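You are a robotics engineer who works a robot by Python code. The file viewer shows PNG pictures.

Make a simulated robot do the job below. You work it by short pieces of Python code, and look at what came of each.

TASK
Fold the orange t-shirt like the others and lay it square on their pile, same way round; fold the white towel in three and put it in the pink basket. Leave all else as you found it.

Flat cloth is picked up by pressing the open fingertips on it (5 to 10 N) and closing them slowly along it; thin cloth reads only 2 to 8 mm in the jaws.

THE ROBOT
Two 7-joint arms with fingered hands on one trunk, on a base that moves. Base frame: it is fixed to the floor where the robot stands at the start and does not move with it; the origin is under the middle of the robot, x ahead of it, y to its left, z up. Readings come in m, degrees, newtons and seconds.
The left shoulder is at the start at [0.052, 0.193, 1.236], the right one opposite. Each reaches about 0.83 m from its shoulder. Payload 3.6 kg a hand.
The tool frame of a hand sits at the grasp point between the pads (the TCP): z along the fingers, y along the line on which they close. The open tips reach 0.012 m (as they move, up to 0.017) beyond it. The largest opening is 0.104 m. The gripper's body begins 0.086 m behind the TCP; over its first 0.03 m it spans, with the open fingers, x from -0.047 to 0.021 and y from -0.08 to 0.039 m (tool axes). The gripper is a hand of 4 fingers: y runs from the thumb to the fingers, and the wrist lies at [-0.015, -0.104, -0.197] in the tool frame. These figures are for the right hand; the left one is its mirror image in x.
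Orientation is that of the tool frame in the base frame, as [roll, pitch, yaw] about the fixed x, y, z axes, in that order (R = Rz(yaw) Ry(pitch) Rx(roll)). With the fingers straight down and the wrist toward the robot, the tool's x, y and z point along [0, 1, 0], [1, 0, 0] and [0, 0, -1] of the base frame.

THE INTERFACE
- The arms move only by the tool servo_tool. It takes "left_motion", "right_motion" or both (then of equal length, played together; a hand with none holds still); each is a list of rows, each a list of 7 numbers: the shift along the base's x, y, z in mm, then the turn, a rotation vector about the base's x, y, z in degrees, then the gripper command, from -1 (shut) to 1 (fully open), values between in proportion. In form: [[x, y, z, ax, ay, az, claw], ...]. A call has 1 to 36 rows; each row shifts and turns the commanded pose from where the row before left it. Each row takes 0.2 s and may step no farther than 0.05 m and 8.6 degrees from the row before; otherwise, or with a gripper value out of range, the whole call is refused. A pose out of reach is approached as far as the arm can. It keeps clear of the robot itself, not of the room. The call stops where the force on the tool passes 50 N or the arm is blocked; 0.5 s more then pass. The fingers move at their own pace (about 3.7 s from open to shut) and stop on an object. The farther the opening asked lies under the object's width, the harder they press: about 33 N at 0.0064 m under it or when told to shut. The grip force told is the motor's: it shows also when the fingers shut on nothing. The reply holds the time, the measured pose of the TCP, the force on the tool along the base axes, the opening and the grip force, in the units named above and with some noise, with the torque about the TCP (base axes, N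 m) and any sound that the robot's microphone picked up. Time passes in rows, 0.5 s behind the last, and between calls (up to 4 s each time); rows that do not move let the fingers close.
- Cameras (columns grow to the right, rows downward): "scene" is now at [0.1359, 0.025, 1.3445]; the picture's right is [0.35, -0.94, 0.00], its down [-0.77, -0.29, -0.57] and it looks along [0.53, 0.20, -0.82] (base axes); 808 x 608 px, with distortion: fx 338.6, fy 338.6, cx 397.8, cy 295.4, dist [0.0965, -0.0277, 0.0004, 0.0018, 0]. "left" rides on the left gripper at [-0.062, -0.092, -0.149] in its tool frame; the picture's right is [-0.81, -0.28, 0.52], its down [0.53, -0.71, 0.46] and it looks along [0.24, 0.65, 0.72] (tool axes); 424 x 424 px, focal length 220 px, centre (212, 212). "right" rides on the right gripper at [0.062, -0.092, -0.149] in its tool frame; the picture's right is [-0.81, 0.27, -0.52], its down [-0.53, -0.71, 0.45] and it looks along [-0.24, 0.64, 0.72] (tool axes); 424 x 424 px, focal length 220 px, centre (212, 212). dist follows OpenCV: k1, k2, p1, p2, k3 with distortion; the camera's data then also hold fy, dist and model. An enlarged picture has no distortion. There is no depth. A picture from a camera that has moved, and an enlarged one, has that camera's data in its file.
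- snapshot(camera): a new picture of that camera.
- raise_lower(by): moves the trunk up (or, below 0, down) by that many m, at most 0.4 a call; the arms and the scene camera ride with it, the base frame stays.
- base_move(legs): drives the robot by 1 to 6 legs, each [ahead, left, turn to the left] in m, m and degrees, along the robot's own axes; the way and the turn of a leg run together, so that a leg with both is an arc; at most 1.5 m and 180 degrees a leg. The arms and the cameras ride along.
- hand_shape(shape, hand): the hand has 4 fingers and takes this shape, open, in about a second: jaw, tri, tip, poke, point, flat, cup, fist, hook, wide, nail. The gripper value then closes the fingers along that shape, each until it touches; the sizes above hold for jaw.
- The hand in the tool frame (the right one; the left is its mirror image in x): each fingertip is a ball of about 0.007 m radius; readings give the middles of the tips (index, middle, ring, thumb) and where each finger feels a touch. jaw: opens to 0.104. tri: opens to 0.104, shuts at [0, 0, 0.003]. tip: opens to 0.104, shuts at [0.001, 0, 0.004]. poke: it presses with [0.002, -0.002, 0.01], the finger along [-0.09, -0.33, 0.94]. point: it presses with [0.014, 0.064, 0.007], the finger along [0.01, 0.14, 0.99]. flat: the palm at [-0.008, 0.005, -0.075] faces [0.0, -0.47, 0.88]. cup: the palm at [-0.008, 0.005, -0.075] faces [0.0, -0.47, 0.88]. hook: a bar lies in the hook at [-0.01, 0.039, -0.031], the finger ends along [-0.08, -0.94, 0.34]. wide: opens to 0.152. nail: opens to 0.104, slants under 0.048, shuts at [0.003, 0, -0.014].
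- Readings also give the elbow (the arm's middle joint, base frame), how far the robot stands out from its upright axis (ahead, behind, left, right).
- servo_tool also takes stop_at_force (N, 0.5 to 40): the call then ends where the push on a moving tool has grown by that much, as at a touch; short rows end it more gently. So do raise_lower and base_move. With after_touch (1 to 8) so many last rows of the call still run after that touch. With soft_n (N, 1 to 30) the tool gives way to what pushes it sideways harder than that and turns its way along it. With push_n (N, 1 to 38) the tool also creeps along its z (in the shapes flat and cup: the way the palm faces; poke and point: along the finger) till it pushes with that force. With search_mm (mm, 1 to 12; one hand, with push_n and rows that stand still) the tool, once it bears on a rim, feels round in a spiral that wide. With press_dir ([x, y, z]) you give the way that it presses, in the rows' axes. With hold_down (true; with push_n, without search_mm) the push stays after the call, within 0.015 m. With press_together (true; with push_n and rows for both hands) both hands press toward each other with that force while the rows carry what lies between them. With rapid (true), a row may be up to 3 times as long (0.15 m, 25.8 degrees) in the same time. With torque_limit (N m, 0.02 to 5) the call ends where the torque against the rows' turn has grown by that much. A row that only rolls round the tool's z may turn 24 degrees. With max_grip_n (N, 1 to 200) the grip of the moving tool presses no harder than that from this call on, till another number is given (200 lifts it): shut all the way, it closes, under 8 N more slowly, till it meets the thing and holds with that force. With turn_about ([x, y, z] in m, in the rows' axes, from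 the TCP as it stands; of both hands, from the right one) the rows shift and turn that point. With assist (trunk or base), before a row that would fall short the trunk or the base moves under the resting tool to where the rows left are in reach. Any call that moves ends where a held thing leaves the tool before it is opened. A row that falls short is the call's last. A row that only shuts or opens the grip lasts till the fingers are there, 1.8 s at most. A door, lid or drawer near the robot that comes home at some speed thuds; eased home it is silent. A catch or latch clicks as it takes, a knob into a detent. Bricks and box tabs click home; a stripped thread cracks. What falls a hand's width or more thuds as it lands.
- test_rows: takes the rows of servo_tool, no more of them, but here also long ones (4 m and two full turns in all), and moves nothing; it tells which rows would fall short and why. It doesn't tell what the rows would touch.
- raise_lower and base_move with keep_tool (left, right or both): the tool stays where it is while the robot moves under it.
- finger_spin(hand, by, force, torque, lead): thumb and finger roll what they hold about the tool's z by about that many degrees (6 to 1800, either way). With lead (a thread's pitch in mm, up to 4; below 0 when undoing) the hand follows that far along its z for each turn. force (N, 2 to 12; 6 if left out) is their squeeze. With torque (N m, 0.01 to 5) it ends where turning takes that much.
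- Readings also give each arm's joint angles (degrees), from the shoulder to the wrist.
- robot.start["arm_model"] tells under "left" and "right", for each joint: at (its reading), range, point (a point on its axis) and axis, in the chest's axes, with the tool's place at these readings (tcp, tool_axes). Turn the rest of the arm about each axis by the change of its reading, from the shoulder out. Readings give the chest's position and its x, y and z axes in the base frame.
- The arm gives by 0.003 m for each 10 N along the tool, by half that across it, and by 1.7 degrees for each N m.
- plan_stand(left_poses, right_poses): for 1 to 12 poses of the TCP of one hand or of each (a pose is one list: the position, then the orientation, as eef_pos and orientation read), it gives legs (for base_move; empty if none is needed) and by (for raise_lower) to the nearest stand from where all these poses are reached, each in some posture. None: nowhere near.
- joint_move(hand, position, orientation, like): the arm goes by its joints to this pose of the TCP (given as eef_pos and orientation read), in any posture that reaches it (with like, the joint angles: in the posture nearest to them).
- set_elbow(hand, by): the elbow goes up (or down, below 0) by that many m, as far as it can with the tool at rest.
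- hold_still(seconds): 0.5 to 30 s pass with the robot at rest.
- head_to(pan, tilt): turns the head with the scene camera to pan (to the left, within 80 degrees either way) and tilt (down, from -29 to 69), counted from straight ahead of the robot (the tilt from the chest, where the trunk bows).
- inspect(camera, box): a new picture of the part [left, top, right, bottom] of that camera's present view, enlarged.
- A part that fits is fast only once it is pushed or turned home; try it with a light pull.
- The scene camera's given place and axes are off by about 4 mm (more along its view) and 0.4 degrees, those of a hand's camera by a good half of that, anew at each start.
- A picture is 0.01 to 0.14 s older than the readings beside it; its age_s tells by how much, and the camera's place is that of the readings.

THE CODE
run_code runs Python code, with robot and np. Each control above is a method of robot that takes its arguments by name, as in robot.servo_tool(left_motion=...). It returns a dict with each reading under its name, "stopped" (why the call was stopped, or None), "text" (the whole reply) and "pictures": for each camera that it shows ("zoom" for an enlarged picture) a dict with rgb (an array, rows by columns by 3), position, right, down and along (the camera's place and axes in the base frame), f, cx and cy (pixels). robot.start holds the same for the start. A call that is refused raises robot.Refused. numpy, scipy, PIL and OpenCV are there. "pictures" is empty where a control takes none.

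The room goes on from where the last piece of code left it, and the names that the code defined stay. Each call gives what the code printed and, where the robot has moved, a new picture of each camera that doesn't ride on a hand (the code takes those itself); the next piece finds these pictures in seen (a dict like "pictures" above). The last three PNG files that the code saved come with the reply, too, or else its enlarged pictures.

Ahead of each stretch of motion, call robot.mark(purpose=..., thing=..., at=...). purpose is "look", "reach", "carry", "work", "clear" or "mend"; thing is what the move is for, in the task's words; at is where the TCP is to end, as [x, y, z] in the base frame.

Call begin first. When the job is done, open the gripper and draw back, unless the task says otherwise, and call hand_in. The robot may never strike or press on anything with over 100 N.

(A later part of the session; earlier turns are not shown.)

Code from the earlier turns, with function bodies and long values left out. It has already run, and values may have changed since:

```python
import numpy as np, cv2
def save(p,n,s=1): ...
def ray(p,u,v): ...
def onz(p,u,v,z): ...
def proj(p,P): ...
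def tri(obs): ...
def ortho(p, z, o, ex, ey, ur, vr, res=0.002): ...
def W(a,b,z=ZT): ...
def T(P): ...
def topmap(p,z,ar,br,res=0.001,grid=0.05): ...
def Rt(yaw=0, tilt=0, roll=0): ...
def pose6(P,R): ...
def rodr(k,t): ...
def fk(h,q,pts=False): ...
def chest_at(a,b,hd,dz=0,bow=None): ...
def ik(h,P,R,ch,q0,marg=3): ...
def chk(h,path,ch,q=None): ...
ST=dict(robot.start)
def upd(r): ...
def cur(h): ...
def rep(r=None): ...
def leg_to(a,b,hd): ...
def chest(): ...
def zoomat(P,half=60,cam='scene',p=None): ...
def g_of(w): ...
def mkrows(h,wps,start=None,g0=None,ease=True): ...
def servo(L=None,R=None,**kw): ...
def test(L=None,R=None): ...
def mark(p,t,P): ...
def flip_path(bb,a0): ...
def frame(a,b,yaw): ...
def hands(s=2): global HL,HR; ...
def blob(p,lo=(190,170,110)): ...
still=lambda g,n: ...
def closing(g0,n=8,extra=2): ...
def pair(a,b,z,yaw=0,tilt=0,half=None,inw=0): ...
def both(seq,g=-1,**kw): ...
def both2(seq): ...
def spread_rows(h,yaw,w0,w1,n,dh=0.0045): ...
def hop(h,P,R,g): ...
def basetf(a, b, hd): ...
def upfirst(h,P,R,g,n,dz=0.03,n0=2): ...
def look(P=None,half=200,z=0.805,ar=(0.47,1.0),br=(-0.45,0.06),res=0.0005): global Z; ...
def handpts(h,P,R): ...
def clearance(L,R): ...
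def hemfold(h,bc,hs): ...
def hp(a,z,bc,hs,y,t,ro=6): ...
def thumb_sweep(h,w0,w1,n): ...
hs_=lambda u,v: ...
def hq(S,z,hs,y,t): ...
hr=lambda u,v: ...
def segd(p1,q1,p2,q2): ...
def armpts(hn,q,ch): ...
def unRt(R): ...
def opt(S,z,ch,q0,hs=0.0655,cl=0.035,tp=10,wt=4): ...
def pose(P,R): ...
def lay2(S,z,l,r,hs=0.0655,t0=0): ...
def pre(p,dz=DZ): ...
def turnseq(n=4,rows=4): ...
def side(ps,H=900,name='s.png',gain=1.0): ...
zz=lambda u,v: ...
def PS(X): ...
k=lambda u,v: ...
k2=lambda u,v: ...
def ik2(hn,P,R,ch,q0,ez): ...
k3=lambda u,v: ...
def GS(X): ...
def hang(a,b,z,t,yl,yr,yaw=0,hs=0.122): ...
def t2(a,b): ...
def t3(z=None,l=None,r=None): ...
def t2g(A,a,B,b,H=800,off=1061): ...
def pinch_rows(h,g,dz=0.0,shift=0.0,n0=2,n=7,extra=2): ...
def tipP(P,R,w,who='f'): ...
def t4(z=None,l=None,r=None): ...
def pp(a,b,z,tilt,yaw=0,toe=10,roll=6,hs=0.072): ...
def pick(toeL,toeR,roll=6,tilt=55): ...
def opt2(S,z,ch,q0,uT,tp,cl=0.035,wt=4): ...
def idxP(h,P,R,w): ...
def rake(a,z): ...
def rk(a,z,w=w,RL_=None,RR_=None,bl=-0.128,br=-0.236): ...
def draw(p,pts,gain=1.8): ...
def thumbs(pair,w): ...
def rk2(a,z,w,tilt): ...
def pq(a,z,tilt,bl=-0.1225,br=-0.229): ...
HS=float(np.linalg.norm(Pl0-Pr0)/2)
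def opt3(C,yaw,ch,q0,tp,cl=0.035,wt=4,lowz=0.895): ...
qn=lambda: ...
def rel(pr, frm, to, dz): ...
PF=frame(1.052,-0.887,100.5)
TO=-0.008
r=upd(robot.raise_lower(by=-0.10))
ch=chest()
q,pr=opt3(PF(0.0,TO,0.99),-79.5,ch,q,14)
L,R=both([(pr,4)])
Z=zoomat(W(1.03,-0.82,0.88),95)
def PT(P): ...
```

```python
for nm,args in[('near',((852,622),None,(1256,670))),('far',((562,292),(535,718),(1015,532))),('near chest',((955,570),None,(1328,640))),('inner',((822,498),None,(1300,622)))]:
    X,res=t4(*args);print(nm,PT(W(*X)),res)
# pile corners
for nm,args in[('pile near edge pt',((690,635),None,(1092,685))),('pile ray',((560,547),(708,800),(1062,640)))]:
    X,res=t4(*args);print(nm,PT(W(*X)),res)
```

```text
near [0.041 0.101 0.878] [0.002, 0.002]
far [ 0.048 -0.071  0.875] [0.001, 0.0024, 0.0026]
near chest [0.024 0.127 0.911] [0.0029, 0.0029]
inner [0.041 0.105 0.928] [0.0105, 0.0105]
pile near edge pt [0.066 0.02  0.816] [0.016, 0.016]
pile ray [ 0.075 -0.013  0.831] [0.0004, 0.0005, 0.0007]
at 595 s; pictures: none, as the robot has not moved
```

```python
TO=-0.007
ch=chest();q=qn();prs=[]
for S,z,tp in[(0.008,0.99,14),(0.008,0.968,14),(0.045,0.95,18),(0.088,0.92,24)]:
    q,pr=opt3(PF(S,TO,z),-79.5,ch,q,tp);prs.append(pr)
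L,R=both(list(zip(prs,[4,3,3,4])));print(clearance(L,R))
mark('carry','orange t-shirt',prs[-1][1][0])
servo(L,R);rep();hands()
Z=zoomat(W(1.03,-0.79,0.87),95);sz=Z['rgb'].shape[0]/900
side([Z],900,'z.png',1.4)
print(PT(cur('left')[0]),PT(cur('right')[0]))
```

```text
[ 1.057 -0.878  0.99 ] -79.5 c 8 [-75.  29.  -1.] [-66.   8.  16.] tw [8. 6.] d 0.035 low 1.033 amax 1.155 [ 109.    2.  -14.   22.   72.  -66.  -65.  113.    9.  -73.   79.   30. -109.  111.]
[ 1.057 -0.878  0.968] -79.5 c 8 [-75.  28.  -1.] [-66.   8.  17.] tw [8. 6.] d 0.035 low 1.016 amax 1.155 [ 107.    2.  -14.   22.   73.  -65.  -67.  111.    9.  -74.   79.   29. -107.  112.]
[ 1.051 -0.841  0.95 ] -79.5 c 6 [-79.  29.  -3.] [-64.  13.  16.] tw [5. 5.] d 0.035 low 0.997 amax 1.15 [ 105.    6.  -13.   22.   76.  -71.  -71.  110.    4.  -79.   79.   26. -109.  116.]
[ 1.043 -0.799  0.92 ] -79.5 c 6 [-79.  32.  -4.] [-62.  17.  15.] tw [3. 5.] d 0.035 low 0.961 amax 1.143 [  98.   16.  -28.   31.   97.  -69.  -72.  111.   -2.  -88.   75.   28. -109.  123.]
[0.033 0.034 0.034 0.035 0.035 0.035 0.035 0.034 0.034 0.035 0.035 0.035 0.035 0.035]
t 598.8 stopped None base [ 0.3813 -0.691 ] -15.1 trunk [-0.362, 0.174]
  l [ 1.0958 -0.7899  0.9186] [148.3, 3.9, 26.4] F [-0.3, -0.4, 0.0] w 0.0049 g 33.4 q [96.4, 10.2, -7.4, 30.7, 77.0, -74.8, -73.0]
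  r [ 0.9894 -0.8087  0.9193] [163.4, -15.1, 43.4] F [-0.3, 0.4, -0.8] w 0.0061 g 32.9 q [110.4, -2.4, -87.6, 75.1, 26.5, -109.4, 122.7]
[ 0.087 -0.061  0.919] [0.088 0.047 0.919]
at 599 s; pictures: scene, hands.png, z.png
```

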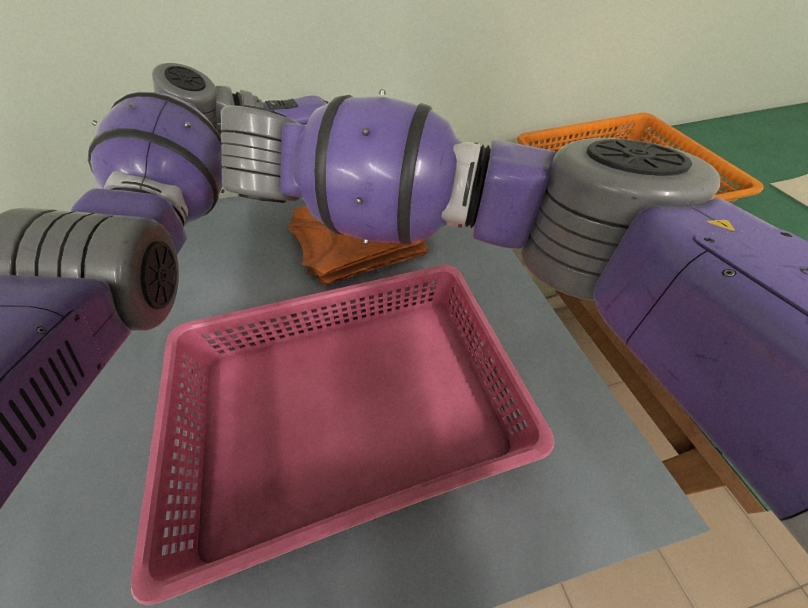

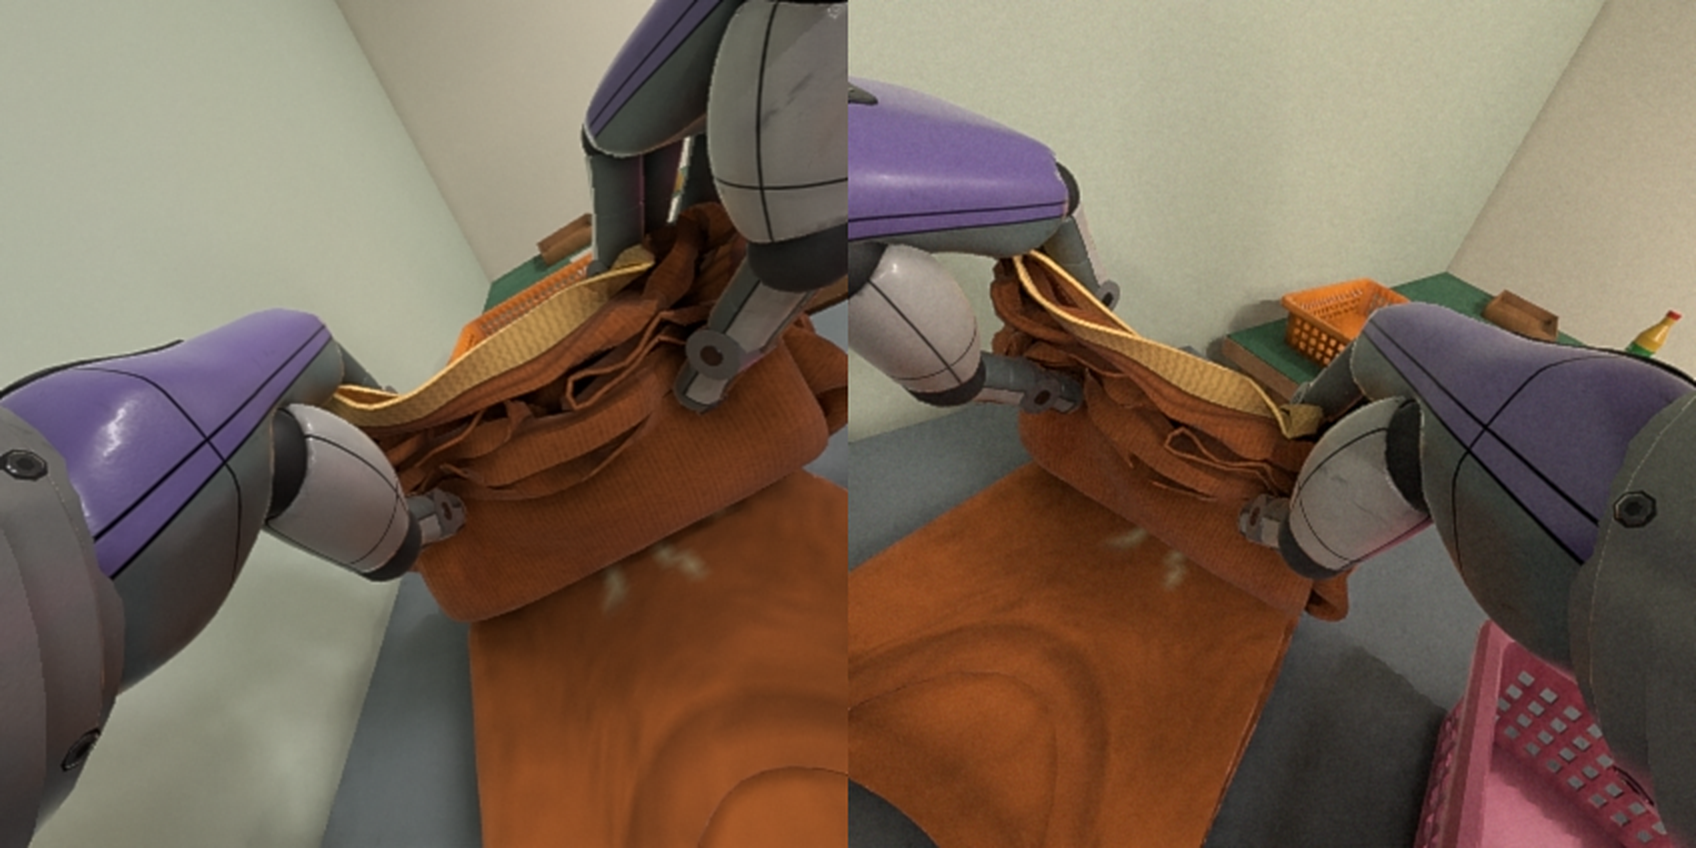

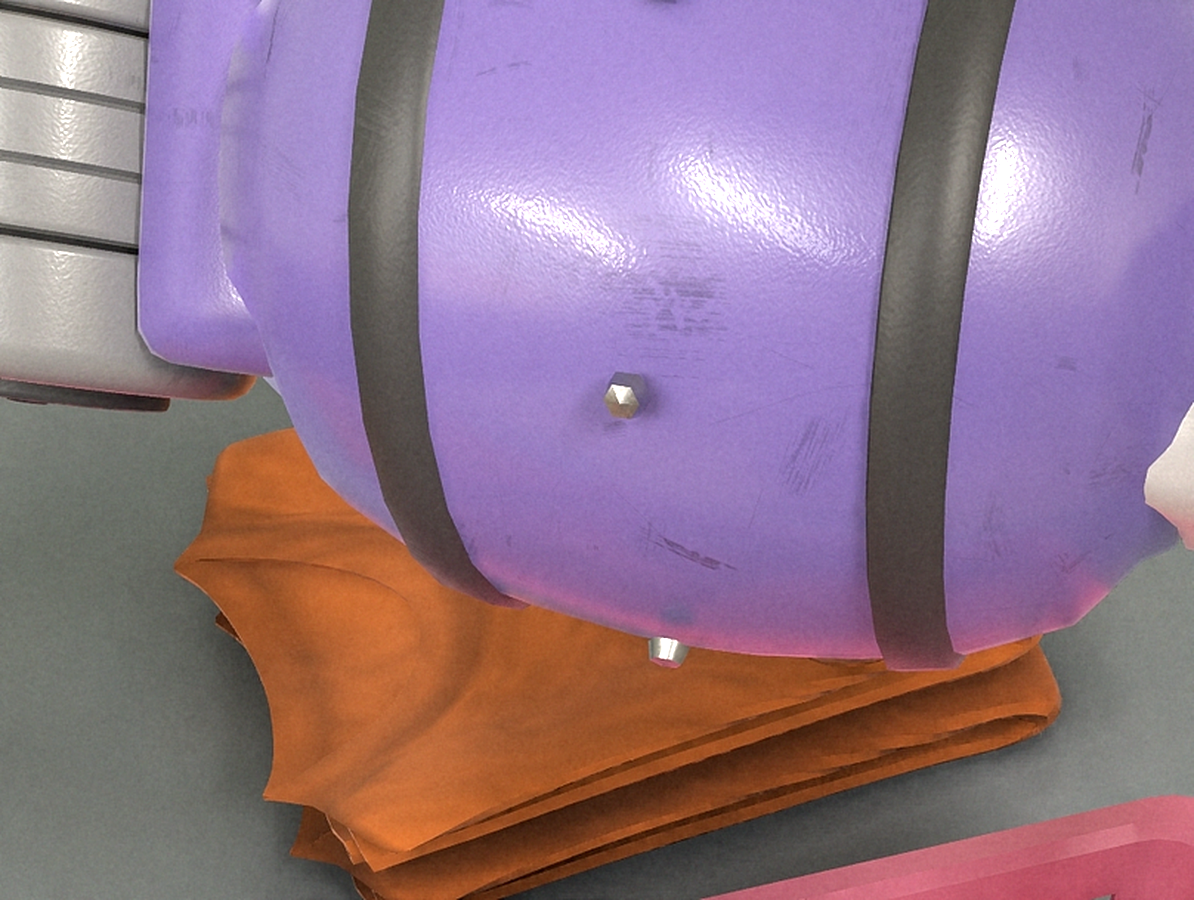

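```python
for nm,args in[('near hem',(None,(826,440),(1305,605))),('far hem',(None,(445,612),(1025,450))),('near chest',(None,(847,400),(1347,612)))]:
    X,res=t4(*args);print(nm,PT(W(*X)),res)
for nm,p,uv in[('pile near',HR,((1290-848)/2,640/2)),('pile near2',HR,((1215-848)/2,820/2)),('pile far',HL,(472/2,640/2)),('pile far2',HL,(480/2,820/2)),('pile far R',HR,((1000-848)/2,480/2)),('ray',HR,((1108-848)/2,542/2))]:
    print(nm,PT(onz(p,*uv,0.833)))
for z in(0.845,0.855,0.865): print(z,PT(onz(HR,(1347-848)/2,612/2,z)))
```

```text
near hem [0.078 0.086 0.863] [0.0023, 0.0023]
far hem [ 0.088 -0.082  0.866] [0.003, 0.003]
near chest [0.067 0.105 0.866] [0.0003, 0.0003]
pile near [0.076 0.089 0.833]
pile near2 [0.158 0.09  0.833]
pile far [ 0.073 -0.089  0.833]
pile far2 [ 0.15  -0.091  0.833]
pile far R [ 0.092 -0.094  0.833]
ray [ 0.087 -0.022  0.833]
0.845 [0.049 0.111 0.845]
0.855 [0.058 0.108 0.855]
0.865 [0.066 0.105 0.865]
at 599 s; pictures: none, as the robot has not moved
```

```python
TO=-0.011
ch=chest();q=qn();prs=[]
for S,z,tp in[(0.122,0.89,30),(0.146,0.865,36)]:
    q,pr=opt3(PF(S,TO,z),-79.5,ch,q,tp,lowz=0.90);prs.append(pr)
L,R=both(list(zip(prs,[4,4])));print(clearance(L,R));test(L,R)
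mark('carry','orange t-shirt',prs[-1][1][0])
servo(L,R);rep();hands()
print(PT(cur('left')[0]),PT(cur('right')[0]))
for h in('left','right'):
    P,R_=cur(h);print(h,[PT(P+R_@np.array(p)) for p in ST[h+'_fingertips']])
```

```text
[ 1.041 -0.765  0.89 ] -79.5 c 7 [-78.  35.  -4.] [-60.  20.  14.] tw [5. 5.] d 0.035 low 0.923 amax 1.139 [  93.   23.  -40.   37.  115.  -63.  -78.  108.   -9.  -92.   69.   24. -108.  124.]
[ 1.036 -0.741  0.865] -79.5 c 9 [-78.  35.  -3.] [-58.  23.  16.] tw [5. 4.] d 0.035 low 0.9 amax 1.135 [ 100.   31.  -76.   36.  154.  -57.  -90.  105.  -13.  -96.   65.   20. -107.  128.]
[0.036 0.036 0.035 0.035 0.035 0.035 0.035 0.035]
every row is in reach
left fingertips at the last pose, as now bent (base frame): [[1.25, -0.42, 0.87], [1.261, -0.408, 0.868], [1.274, -0.395, 0.867], [1.241, -0.405, 0.863]]
right fingertips at the last pose, as now bent (base frame): [[1.165, -0.459, 0.867], [1.155, -0.47, 0.864], [1.14, -0.479, 0.863], [1.149, -0.449, 0.863]]
t 601.0 stopped None base [ 0.3813 -0.691 ] -15.1 trunk [-0.362, 0.174]
  l [ 1.089  -0.7313  0.8659] [145.2, 3.1, 27.9] F [-0.4, -0.6, 1.4] w 0.0046 g 33.0 q [86.8, 15.2, -2.4, 35.7, 81.1, -76.4, -79.6]
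  r [ 0.9835 -0.7517  0.8661] [156.6, -15.3, 47.6] F [0.2, 0.4, 0.5] w 0.0061 g 32.6 q [105.2, -13.3, -96.1, 65.0, 20.4, -107.2, 127.6]
[ 0.146 -0.065  0.866] [0.146 0.043 0.866]
left [array([ 0.132, -0.061,  0.87 ]), array([ 0.137, -0.077,  0.868]), array([ 0.142, -0.093,  0.867]), array([ 0.15 , -0.059,  0.864])]
right [array([0.134, 0.033, 0.868]), array([0.129, 0.048, 0.865]), array([0.127, 0.064, 0.864]), array([0.15 , 0.043, 0.864])]
at 602 s; pictures: scene, hands.png
```

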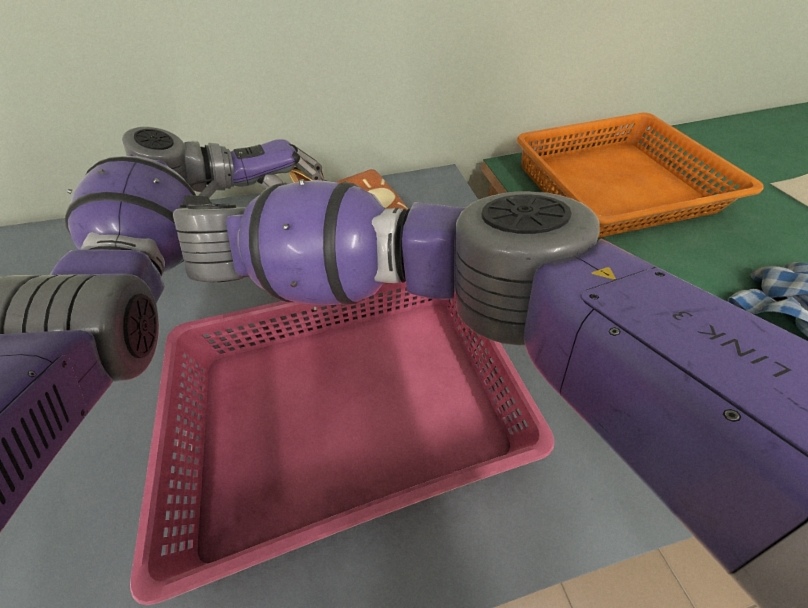

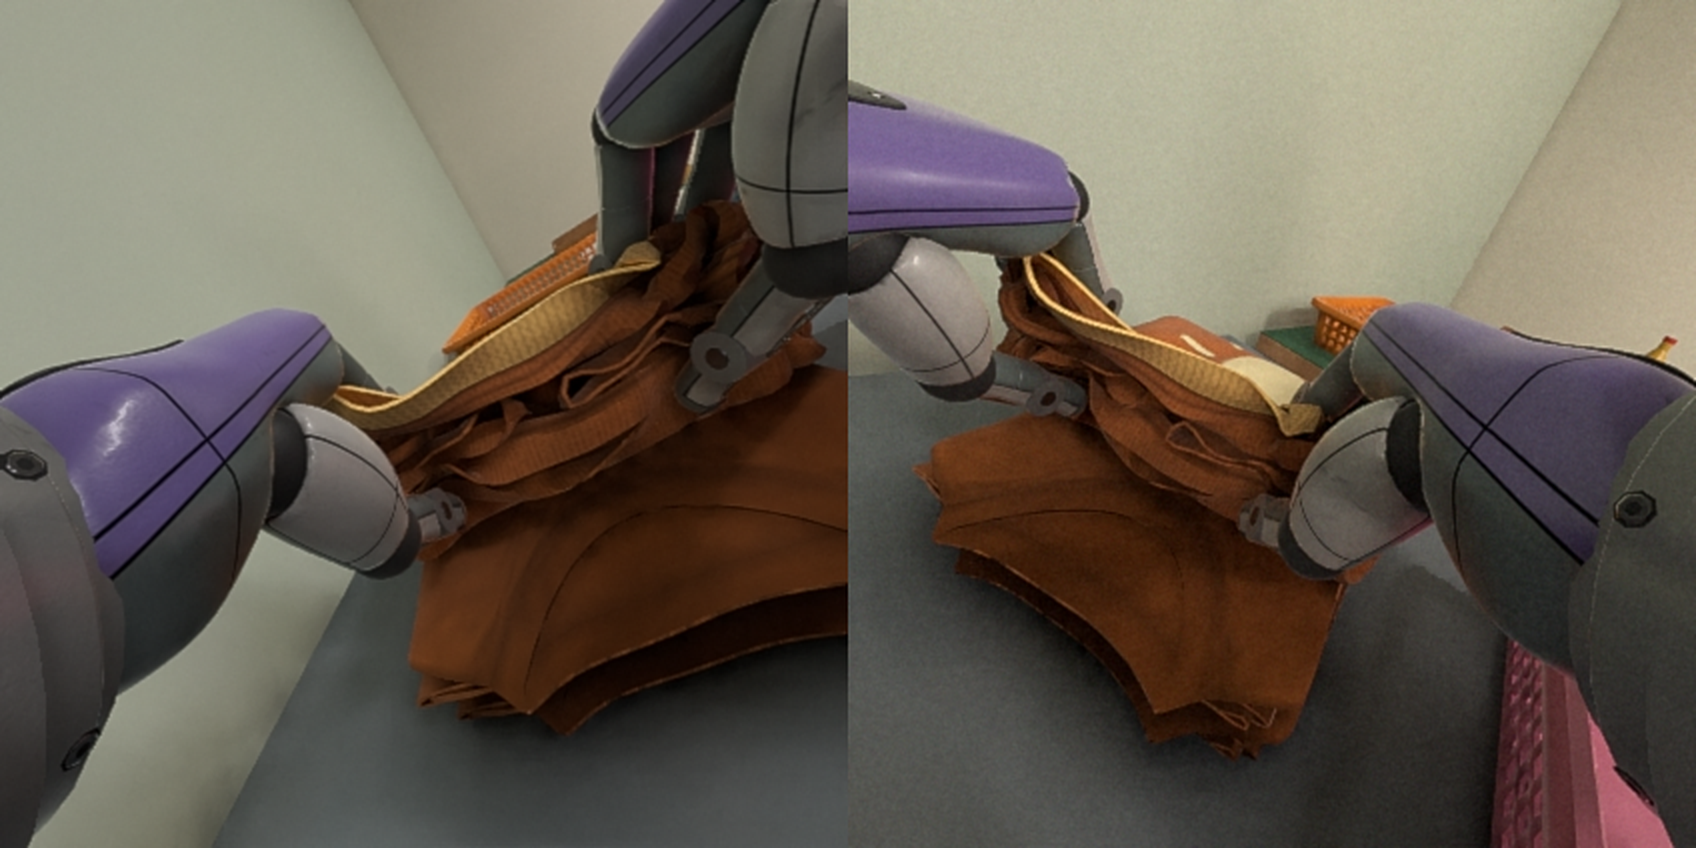

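```python
Z=zoomat(W(1.08,-0.82,0.87),70);sz=Z['rgb'].shape[0]/900
side([Z],900,'z.png',1.3)
for nm,args in[('pile collar far',(None,(530,712),(935,542))),('pile shoulder far',(None,(410,662),(932,452)))]:
    X,res=t4(*args);print(nm,PT(W(*X)),res)
for z in(0.835,0.845): print(z,PT(onz(HR,(1152-848)/2,712/2,z)),PT(onz(HR,(1300-848)/2,712/2,z)))
```

```text
pile collar far [ 0.217 -0.047  0.832] [0.0003, 0.0003]
pile shoulder far [ 0.194 -0.084  0.84 ] [0.001, 0.001]
0.835 [0.22  0.048 0.835] [0.192 0.089 0.835]
0.845 [0.225 0.049 0.845] [0.199 0.087 0.845]
at 607 s; pictures: z.png
```

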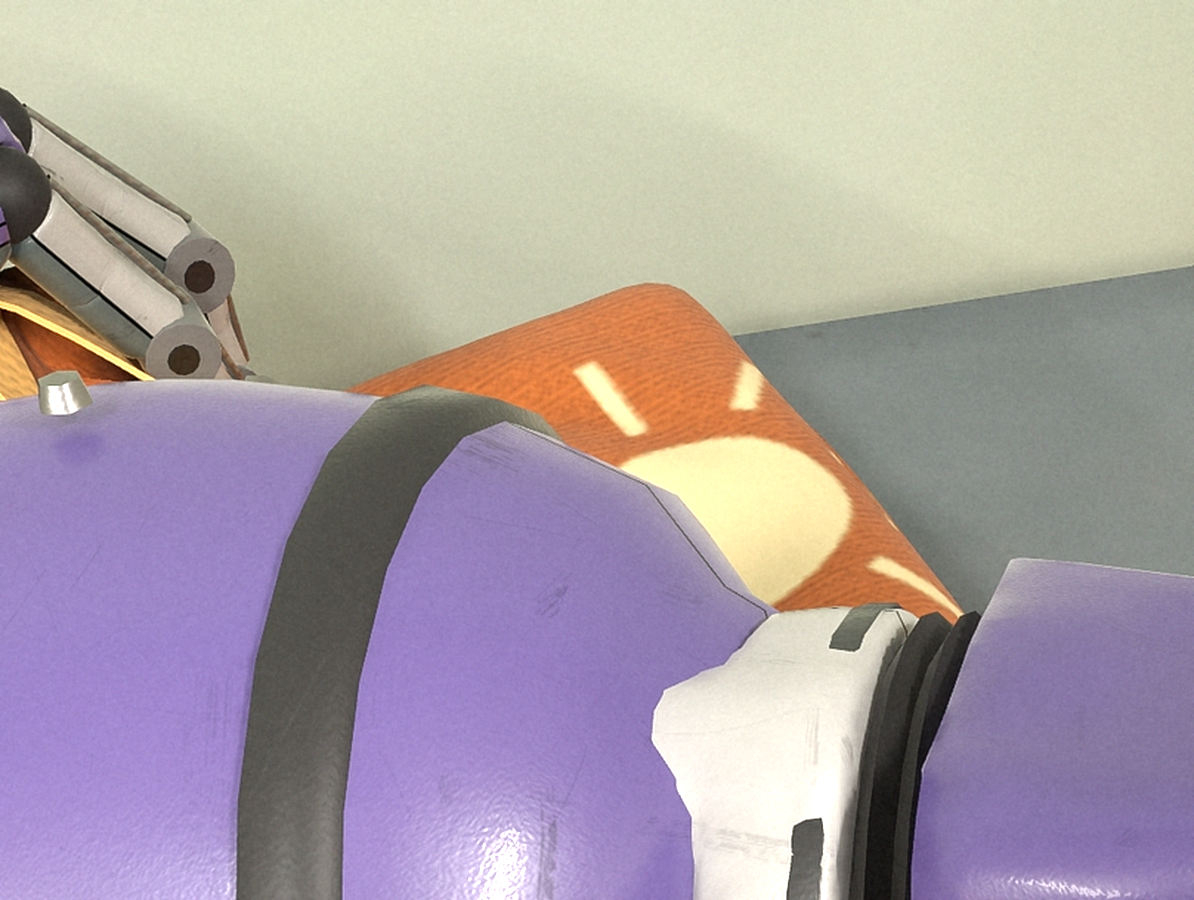

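```python
for nm,args in[('ray far end',((586,366),None,(1185,337))),('ray near end',((636,432),None,(1212,356)))]:
    X,res=t4(*args);print(nm,PT(W(*X)),res)
for z in(0.855,0.865,0.875): print(z,[PT(onz(Z,u*sz,v*sz,z)) for u,v in[(660,283),(735,337),(850,475),(955,608),(400,375)]])
```

```text
ray far end [ 0.054 -0.064  0.875] [0.0012, 0.0012]
ray near end [ 0.052 -0.044  0.871] [0.0016, 0.0016]
0.855 [array([ 0.017, -0.115,  0.855]), array([ 0.01 , -0.087,  0.855]), array([ 0.008, -0.028,  0.855]), array([0.008, 0.023, 0.855]), array([ 0.084, -0.106,  0.855])]
0.865 [array([ 0.023, -0.1  ,  0.865]), array([ 0.016, -0.073,  0.865]), array([ 0.014, -0.015,  0.865]), array([0.014, 0.035, 0.865]), array([ 0.088, -0.091,  0.865])]
0.875 [array([ 0.028, -0.085,  0.875]), array([ 0.022, -0.058,  0.875]), array([ 0.02 , -0.002,  0.875]), array([0.02 , 0.046, 0.875]), array([ 0.092, -0.076,  0.875])]
at 607 s; pictures: none, as the robot has not moved
```

```python
Pl,Rl=cur('left');Pr,Rr=cur('right')
tl=PT(Pl+Rl@np.array(ST['left_fingertips'][3]))[1];tr=PT(Pr+Rr@np.array(ST['right_fingertips'][3]))[1]
def th(S,z,w,Rl=Rl,Rr=Rr): return (tipP(PF(S,tl,z),Rl,w,'t'),Rl),(tipP(PF(S,tr,z),Rr,w,'t'),Rr)
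seq=[(th(0.153,0.862,0.016),g_of(0.018),3),(th(0.170,0.862,0.032),g_of(0.034),3),(th(0.20,0.864,0.04),g_of(0.04),3),(th(0.255,0.868,0.04),g_of(0.04),4),(th(0.275,0.905,0.04),g_of(0.04),3)]
L,R=both2(seq);print(clearance(L,R));test(L,R)
ch=chest();chk('right',[p[0][1] for p in seq],ch,ST['right_joint angles']);chk('left',[p[0][0] for p in seq],ch,ST['left_joint angles'])
```

```text
[0.033 0.03  0.028 0.027 0.026 0.026 0.025 0.025 0.025 0.025 0.025 0.025 0.025 0.025 0.025 0.025]
right hand would fall short: row 11, 12, 13, 14, 15 (row 11: joint 2 at its end (1 is at the shoulder); short by 0.008 m and 0.0 degrees; no clear posture reaches the last pose from here; it does with the base 0.0 m ahead and 0.1 to the left; it does with the tool turned by [13.0, 0.0, 7.0] degrees about the base axes; with assist the robot looks for a place from which the rows are in reach)
left fingertips at the last pose, as now bent (base frame): [[1.198, -0.324, 0.928], [1.212, -0.312, 0.925], [1.221, -0.298, 0.924], [1.189, -0.31, 0.921]]
right fingertips at the last pose, as now bent (base frame): [[1.122, -0.362, 0.92], [1.112, -0.372, 0.917], [1.096, -0.382, 0.916], [1.106, -0.352, 0.916]]
r [ 0.986 -0.756  0.871] err 0 0.0 [ 106.  -13.  -96.   65.   21. -107.  127.] elb [ 0.7  -0.88  1.05] wr [ 0.85 -0.63  1.  ]
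r [ 0.986 -0.746  0.874] err 0 0.0 [ 106.  -14.  -96.   64.   21. -107.  127.] elb [ 0.7  -0.87  1.05] wr [ 0.85 -0.62  1.01]
r [ 0.982 -0.72   0.878] err 0 0.0 [ 106.  -19.  -95.   59.   21. -108.  127.] elb [ 0.7  -0.84  1.05] wr [ 0.85 -0.6   1.01]
r [ 0.972 -0.666  0.882] err 25 3.5 [ 101.  -20.  -90.   65.   13. -111.  125.] elb [ 0.69 -0.84  1.04] wr [ 0.82 -0.58  1.02]
r [ 0.969 -0.646  0.919] err 33 5.2 [ 110.  -20.  -93.   68.   24. -112.  128.] elb [ 0.7  -0.84  1.07] wr [ 0.81 -0.57  1.05]
l [ 1.085 -0.736  0.874] err 0 0.0 [ 85.  15.  -3.  41.  81. -77. -76.] elb [ 0.77 -0.52  0.98] wr [ 1.06 -0.54  0.98]
l [ 1.083 -0.725  0.879] err 0 0.0 [ 84.  16.  -2.  43.  81. -78. -75.] elb [ 0.77 -0.51  0.97] wr [ 1.06 -0.53  0.98]
l [ 1.079 -0.699  0.883] err 0 0.0 [ 82.  19.  -1.  46.  82. -80. -74.] elb [ 0.77 -0.49  0.97] wr [ 1.06 -0.5   0.98]
l [ 1.069 -0.645  0.887] err 0 0.0 [ 80.  24.   2.  49.  85. -85. -74.] elb [ 0.76 -0.46  0.96] wr [ 1.05 -0.45  0.99]
l [ 1.065 -0.625  0.924] err 0 0.0 [ 80.  27.   3.  54.  86. -88. -69.] elb [ 0.76 -0.45  0.97] wr [ 1.04 -0.43  1.03]
at 612 s; pictures: scene
```

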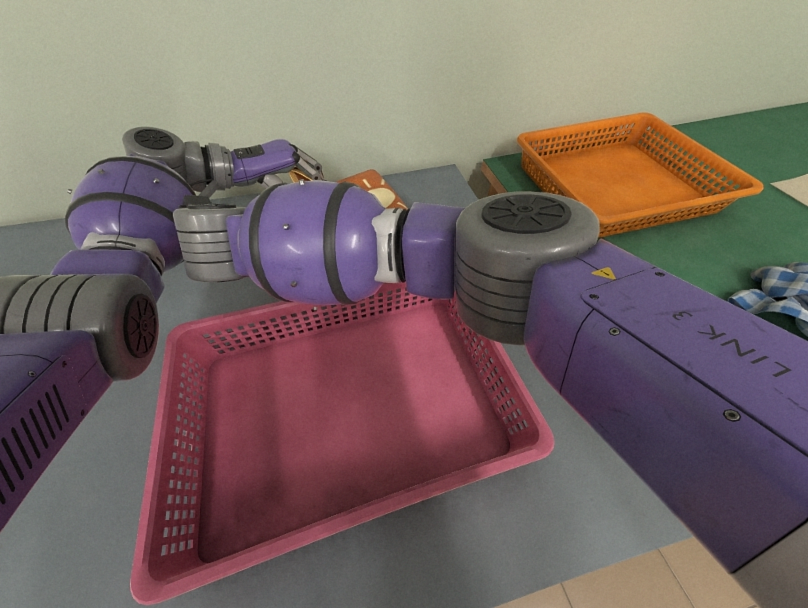

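```python
seq=[(th(0.153,0.862,0.016),g_of(0.018),3),(th(0.170,0.862,0.032,Rr=Rt(-56,23,15)),g_of(0.034),3),(th(0.20,0.864,0.04,Rr=Rt(-50,22,13)),g_of(0.04),3),(th(0.25,0.868,0.04,Rr=Rt(-39,21,10)),g_of(0.04),4),(th(0.265,0.905,0.04,Rr=Rt(-32,20,8)),g_of(0.04),3)]
L,R=both2(seq);print(clearance(L,R));test(L,R)
ch=chest();chk('right',[p[0][1] for p in seq],ch,ST['right_joint angles'])
for p,g,n in seq:
    w_=(g+1)/2*0.104
    print([[PT(P+R_@np.array([x*s,(w_+0.0145)/2,0.003])) for x in(0.006,-0.028)] for (P,R_),s in zip(p,(-1,1))])
```

```text
[0.033 0.03  0.028 0.028 0.029 0.03  0.033 0.035 0.038 0.042 0.042 0.041 0.039 0.038 0.038 0.037]
every row is in reach
left fingertips at the last pose, as now bent (base frame): [[1.202, -0.333, 0.928], [1.216, -0.321, 0.925], [1.226, -0.307, 0.924], [1.193, -0.319, 0.921]]
right fingertips at the last pose, as now bent (base frame): [[1.135, -0.354, 0.917], [1.131, -0.368, 0.916], [1.122, -0.383, 0.917], [1.117, -0.352, 0.914]]
r [ 0.986 -0.756  0.871] err 0 0.0 [ 106.  -13.  -96.   65.   21. -107.  127.] elb [ 0.7  -0.88  1.05] wr [ 0.85 -0.63  1.  ]
r [ 0.987 -0.746  0.874] err 0 0.0 [ 106.  -13.  -96.   66.   21. -106.  126.] elb [ 0.7  -0.88  1.05] wr [ 0.85 -0.63  1.01]
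r [ 0.986 -0.718  0.878] err 0 0.0 [ 107.  -15.  -96.   67.   22. -103.  122.] elb [ 0.71 -0.87  1.06] wr [ 0.84 -0.62  1.01]
r [ 0.981 -0.666  0.881] err 0 0.0 [108. -18. -96.  66.  23. -98. 115.] elb [ 0.7  -0.85  1.06] wr [ 0.83 -0.59  1.02]
r [ 0.981 -0.649  0.918] err 0 0.0 [113. -17. -94.  70.  26. -96. 108.] elb [ 0.71 -0.86  1.09] wr [ 0.82 -0.59  1.06]
[[array([ 0.128, -0.055,  0.881]), array([ 0.128, -0.089,  0.879])], [array([0.127, 0.031, 0.877]), array([0.115, 0.061, 0.868])]]
[[array([ 0.131, -0.056,  0.89 ]), array([ 0.132, -0.089,  0.888])], [array([0.131, 0.025, 0.882]), array([0.117, 0.055, 0.874])]]
[[array([ 0.156, -0.056,  0.896]), array([ 0.157, -0.09 ,  0.894])], [array([0.157, 0.017, 0.886]), array([0.141, 0.046, 0.878])]]
[[array([ 0.206, -0.056,  0.9  ]), array([ 0.207, -0.09 ,  0.898])], [array([0.213, 0.008, 0.889]), array([0.191, 0.034, 0.883])]]
[[array([ 0.221, -0.056,  0.937]), array([ 0.222, -0.09 ,  0.935])], [array([0.233, 0.003, 0.925]), array([0.208, 0.026, 0.92 ])]]
at 614 s; pictures: scene
```

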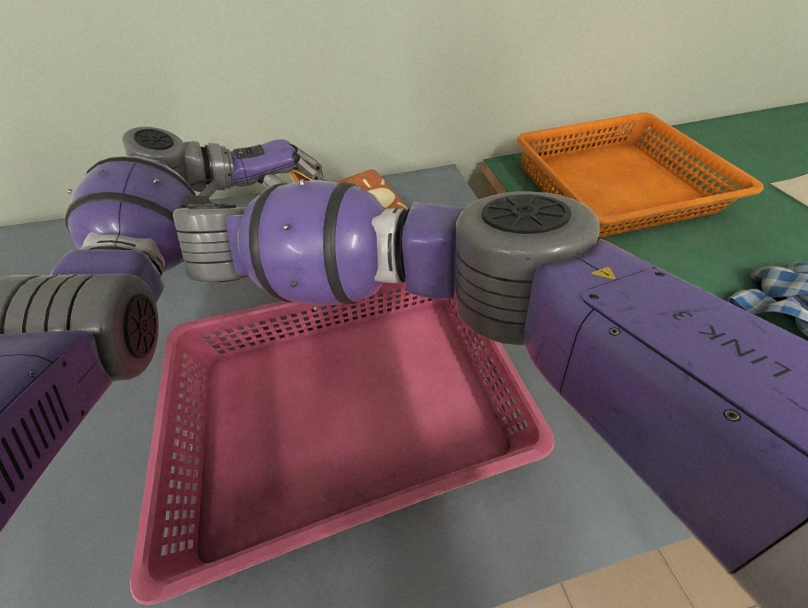

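```python
seq=[(th(0.153,0.862,0.016,Rr=Rt(-57,23,14)),g_of(0.018),3),(th(0.170,0.863,0.036,Rr=Rt(-54,24,11)),g_of(0.038),3),(th(0.205,0.865,0.046,Rr=Rt(-47,24,7)),g_of(0.046),3),(th(0.25,0.868,0.046,Rr=Rt(-38,23,5)),g_of(0.046),4)]
L,R=both2(seq);print(clearance(L,R));t_=robot.test_rows(left_motion=L,right_motion=R)['text'];print(t_)
if 'every row is in reach' in t_:
    L,R=both2(seq[:3])
    mark('clear','orange t-shirt',seq[2][0][1][0])
    servo(L,R);rep();hands()
```

```text
[0.033 0.03  0.028 0.027 0.025 0.024 0.025 0.026 0.029 0.032 0.036 0.038 0.037]
right hand would fall short: row 9 (row 9: the arm would meet the other arm; short by 0.011 m and 2.0 degrees; the last pose is in reach with the trunk moved by -0.05 m; with assist the robot looks for a place from which the rows are in reach)
left fingertips at the last pose, as now bent (base frame): [[1.21, -0.349, 0.892], [1.224, -0.336, 0.889], [1.234, -0.323, 0.888], [1.201, -0.334, 0.885]]
right fingertips at the last pose, as now bent (base frame): [[1.143, -0.371, 0.883], [1.137, -0.385, 0.883], [1.127, -0.399, 0.885], [1.125, -0.368, 0.88]]
at 614 s; pictures: scene
```

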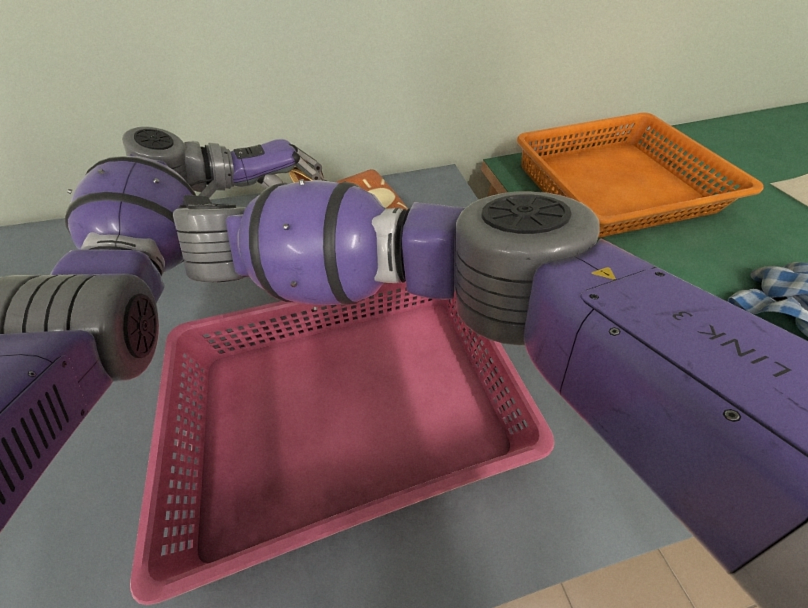

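```python
seq=[(th(0.153,0.863,0.016,Rr=Rt(-57,23,15)),g_of(0.018),3),(th(0.170,0.864,0.036,Rr=Rt(-54,24,14)),g_of(0.038),3),(th(0.205,0.867,0.05,Rr=Rt(-47,24,12)),g_of(0.05),3),(th(0.25,0.87,0.05,Rr=Rt(-38,23,9)),g_of(0.05),4)]
L,R=both2(seq);print(clearance(L,R));t_=robot.test_rows(left_motion=L,right_motion=R)['text'];print(t_)
if 'every row is in reach' in t_:
    L,R=both2(seq[:3])
    mark('clear','orange t-shirt',seq[2][0][1][0])
    servo(L,R);rep();hands()
```

```text
[0.033 0.031 0.03  0.03  0.03  0.03  0.033 0.036 0.038 0.04  0.039 0.038 0.037]
every row is in reach
left fingertips at the last pose, as now bent (base frame): [[1.211, -0.35, 0.895], [1.225, -0.338, 0.892], [1.235, -0.324, 0.891], [1.202, -0.336, 0.888]]
right fingertips at the last pose, as now bent (base frame): [[1.145, -0.373, 0.886], [1.139, -0.387, 0.885], [1.128, -0.401, 0.886], [1.127, -0.369, 0.882]]
t 615.9 stopped None base [ 0.3813 -0.691 ] -15.1 trunk [-0.362, 0.174]
  l [ 1.0789 -0.698   0.8878] [145.3, 3.2, 28.1] F [0.1, -0.2, 0.6] w 0.0474 g 0.1 q [82.5, 19.0, -0.9, 46.9, 82.0, -80.3, -72.9]
  r [ 0.9881 -0.7154  0.8827] [156.0, -11.9, 59.1] F [-1.0, 0.6, -1.0] w 0.0482 g 0.0 q [107.4, -14.3, -96.2, 67.8, 20.2, -102.8, 119.4]
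at 616 s; pictures: scene, hands.png
```

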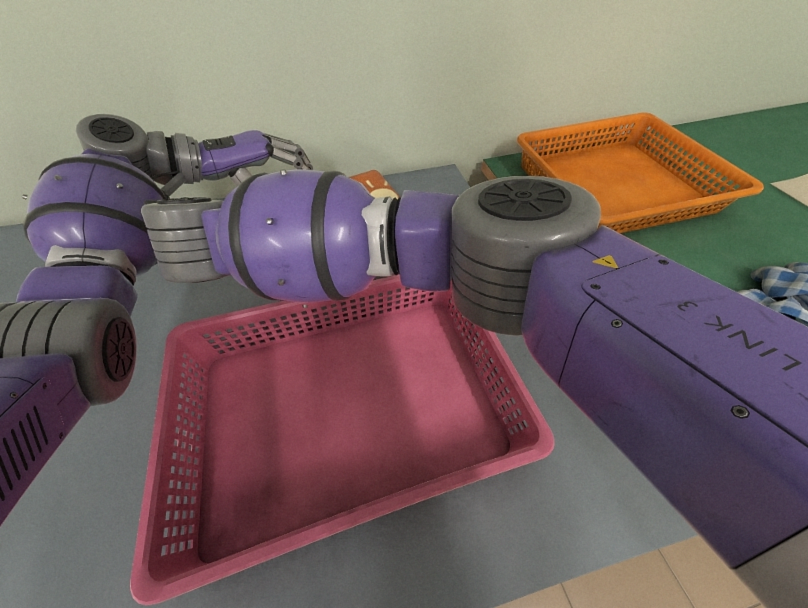

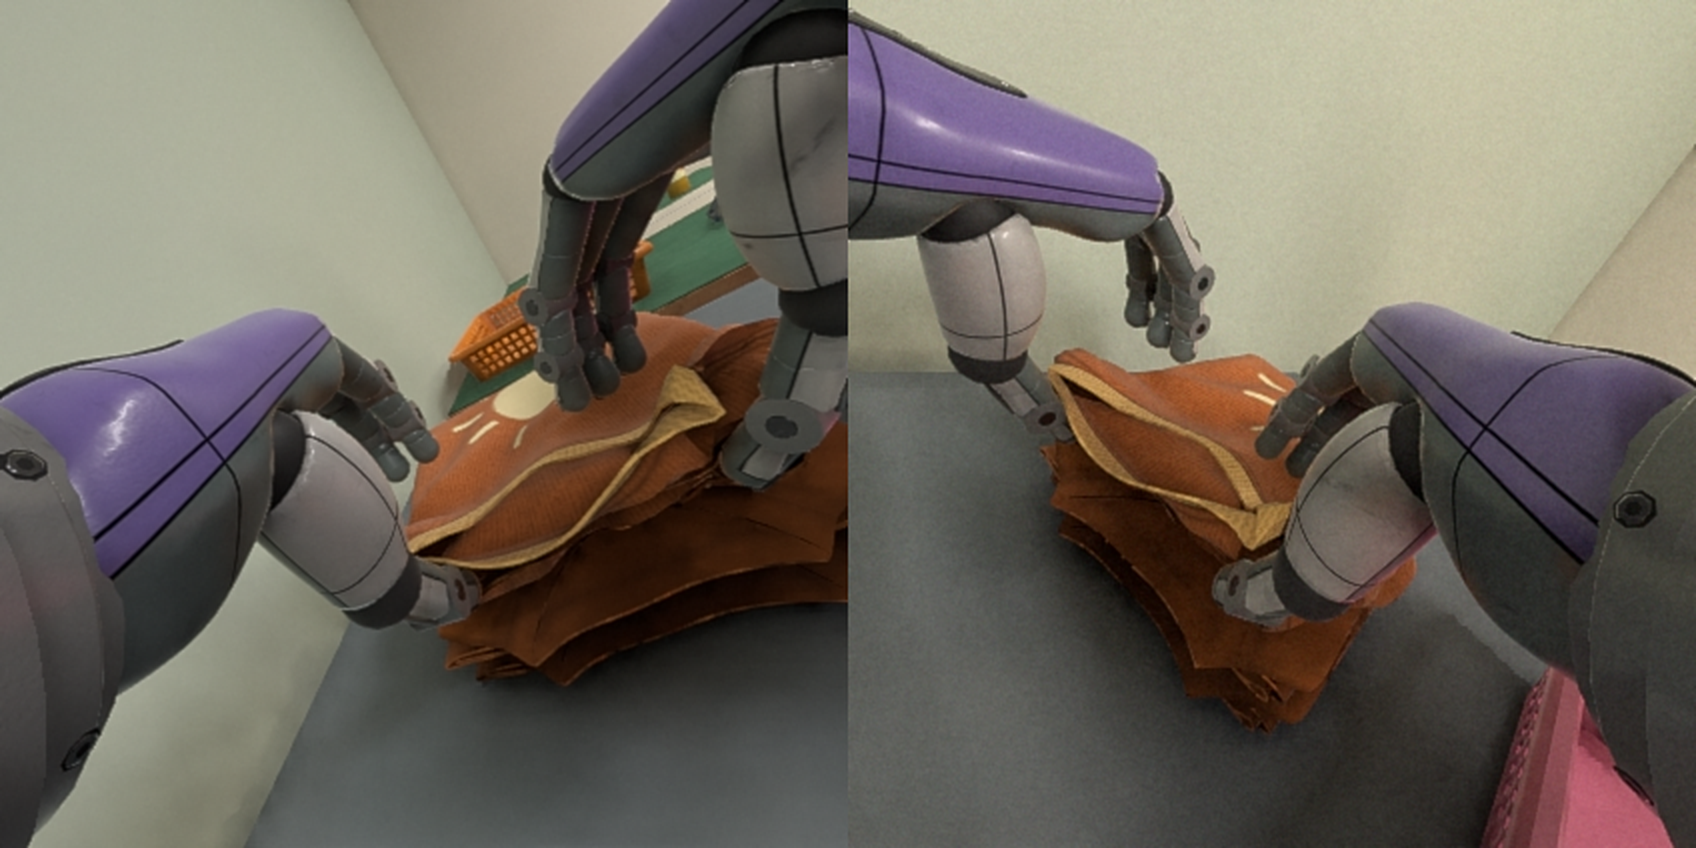

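```python
FB=frame(0.381,-0.691,-15.1)
p_a=th(0.243,0.872,0.05,Rr=Rt(-39,23,9))
p_b=((PF(0.27,-0.04,0.935),Rt(-66,30,-3)),(PF(0.225,0.075,0.93),Rt(-28,20,7)))
p_c=((W(0.96,-0.58,0.98),Rt(-45,24,-4)),(W(0.89,-0.77,0.985),Rt(-12,18,6)))
p_d=((FB(0.50,0.17,1.0),Rt(-28,18,-5)),(FB(0.47,-0.15,1.0),Rt(-2,18,5)))
g=g_of(0.04)
seq=[(p_a,g_of(0.05),3),(p_b,g_of(0.05),3),(p_c,g,4),(p_d,g,5)]
L,R=both2(seq);print(clearance(L,R));t_=robot.test_rows(left_motion=L,right_motion=R)['text'];print(t_)
if 'every row is in reach' in t_:
    mark('clear','orange t-shirt',p_d[1][0])
    servo(L,R);rep();hands()
    Z=zoomat(W(1.03,-0.78,0.85),95);sz=Z['rgb'].shape[0]/900
    side([Z],900,'z.png',1.3)
```

```text
[0.037 0.036 0.037 0.046 0.063 0.074 0.079 0.096 0.122 0.149 0.172 0.193 0.211 0.227 0.237]
every row is in reach
left fingertips at the last pose, as now bent (base frame): [[1.083, -0.395, 1.007], [1.086, -0.378, 1.005], [1.089, -0.361, 1.008], [1.023, -0.378, 0.987]]
right fingertips at the last pose, as now bent (base frame): [[1.057, -0.691, 1.006], [1.062, -0.707, 1.005], [1.065, -0.724, 1.007], [0.998, -0.71, 0.987]]
t 619.6 stopped None base [ 0.3813 -0.6909] -15.1 trunk [-0.362, 0.174]
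  l [ 0.9081 -0.657   1.0006] [161.9, 4.9, 77.9] F [0.1, 0.2, 0.6] w 0.041 g 0.1 q [62.0, 32.4, -6.7, 135.7, 39.4, -97.7, 26.6]
  r [ 0.796  -0.9583  0.9999] [162.1, -5.1, 103.8] F [-0.5, -0.6, 0.0] w 0.0391 g 0.1 q [115.6, 70.2, -78.1, 142.7, 46.6, -66.4, 70.5]
at 620 s; pictures: scene, hands.png, z.png
```

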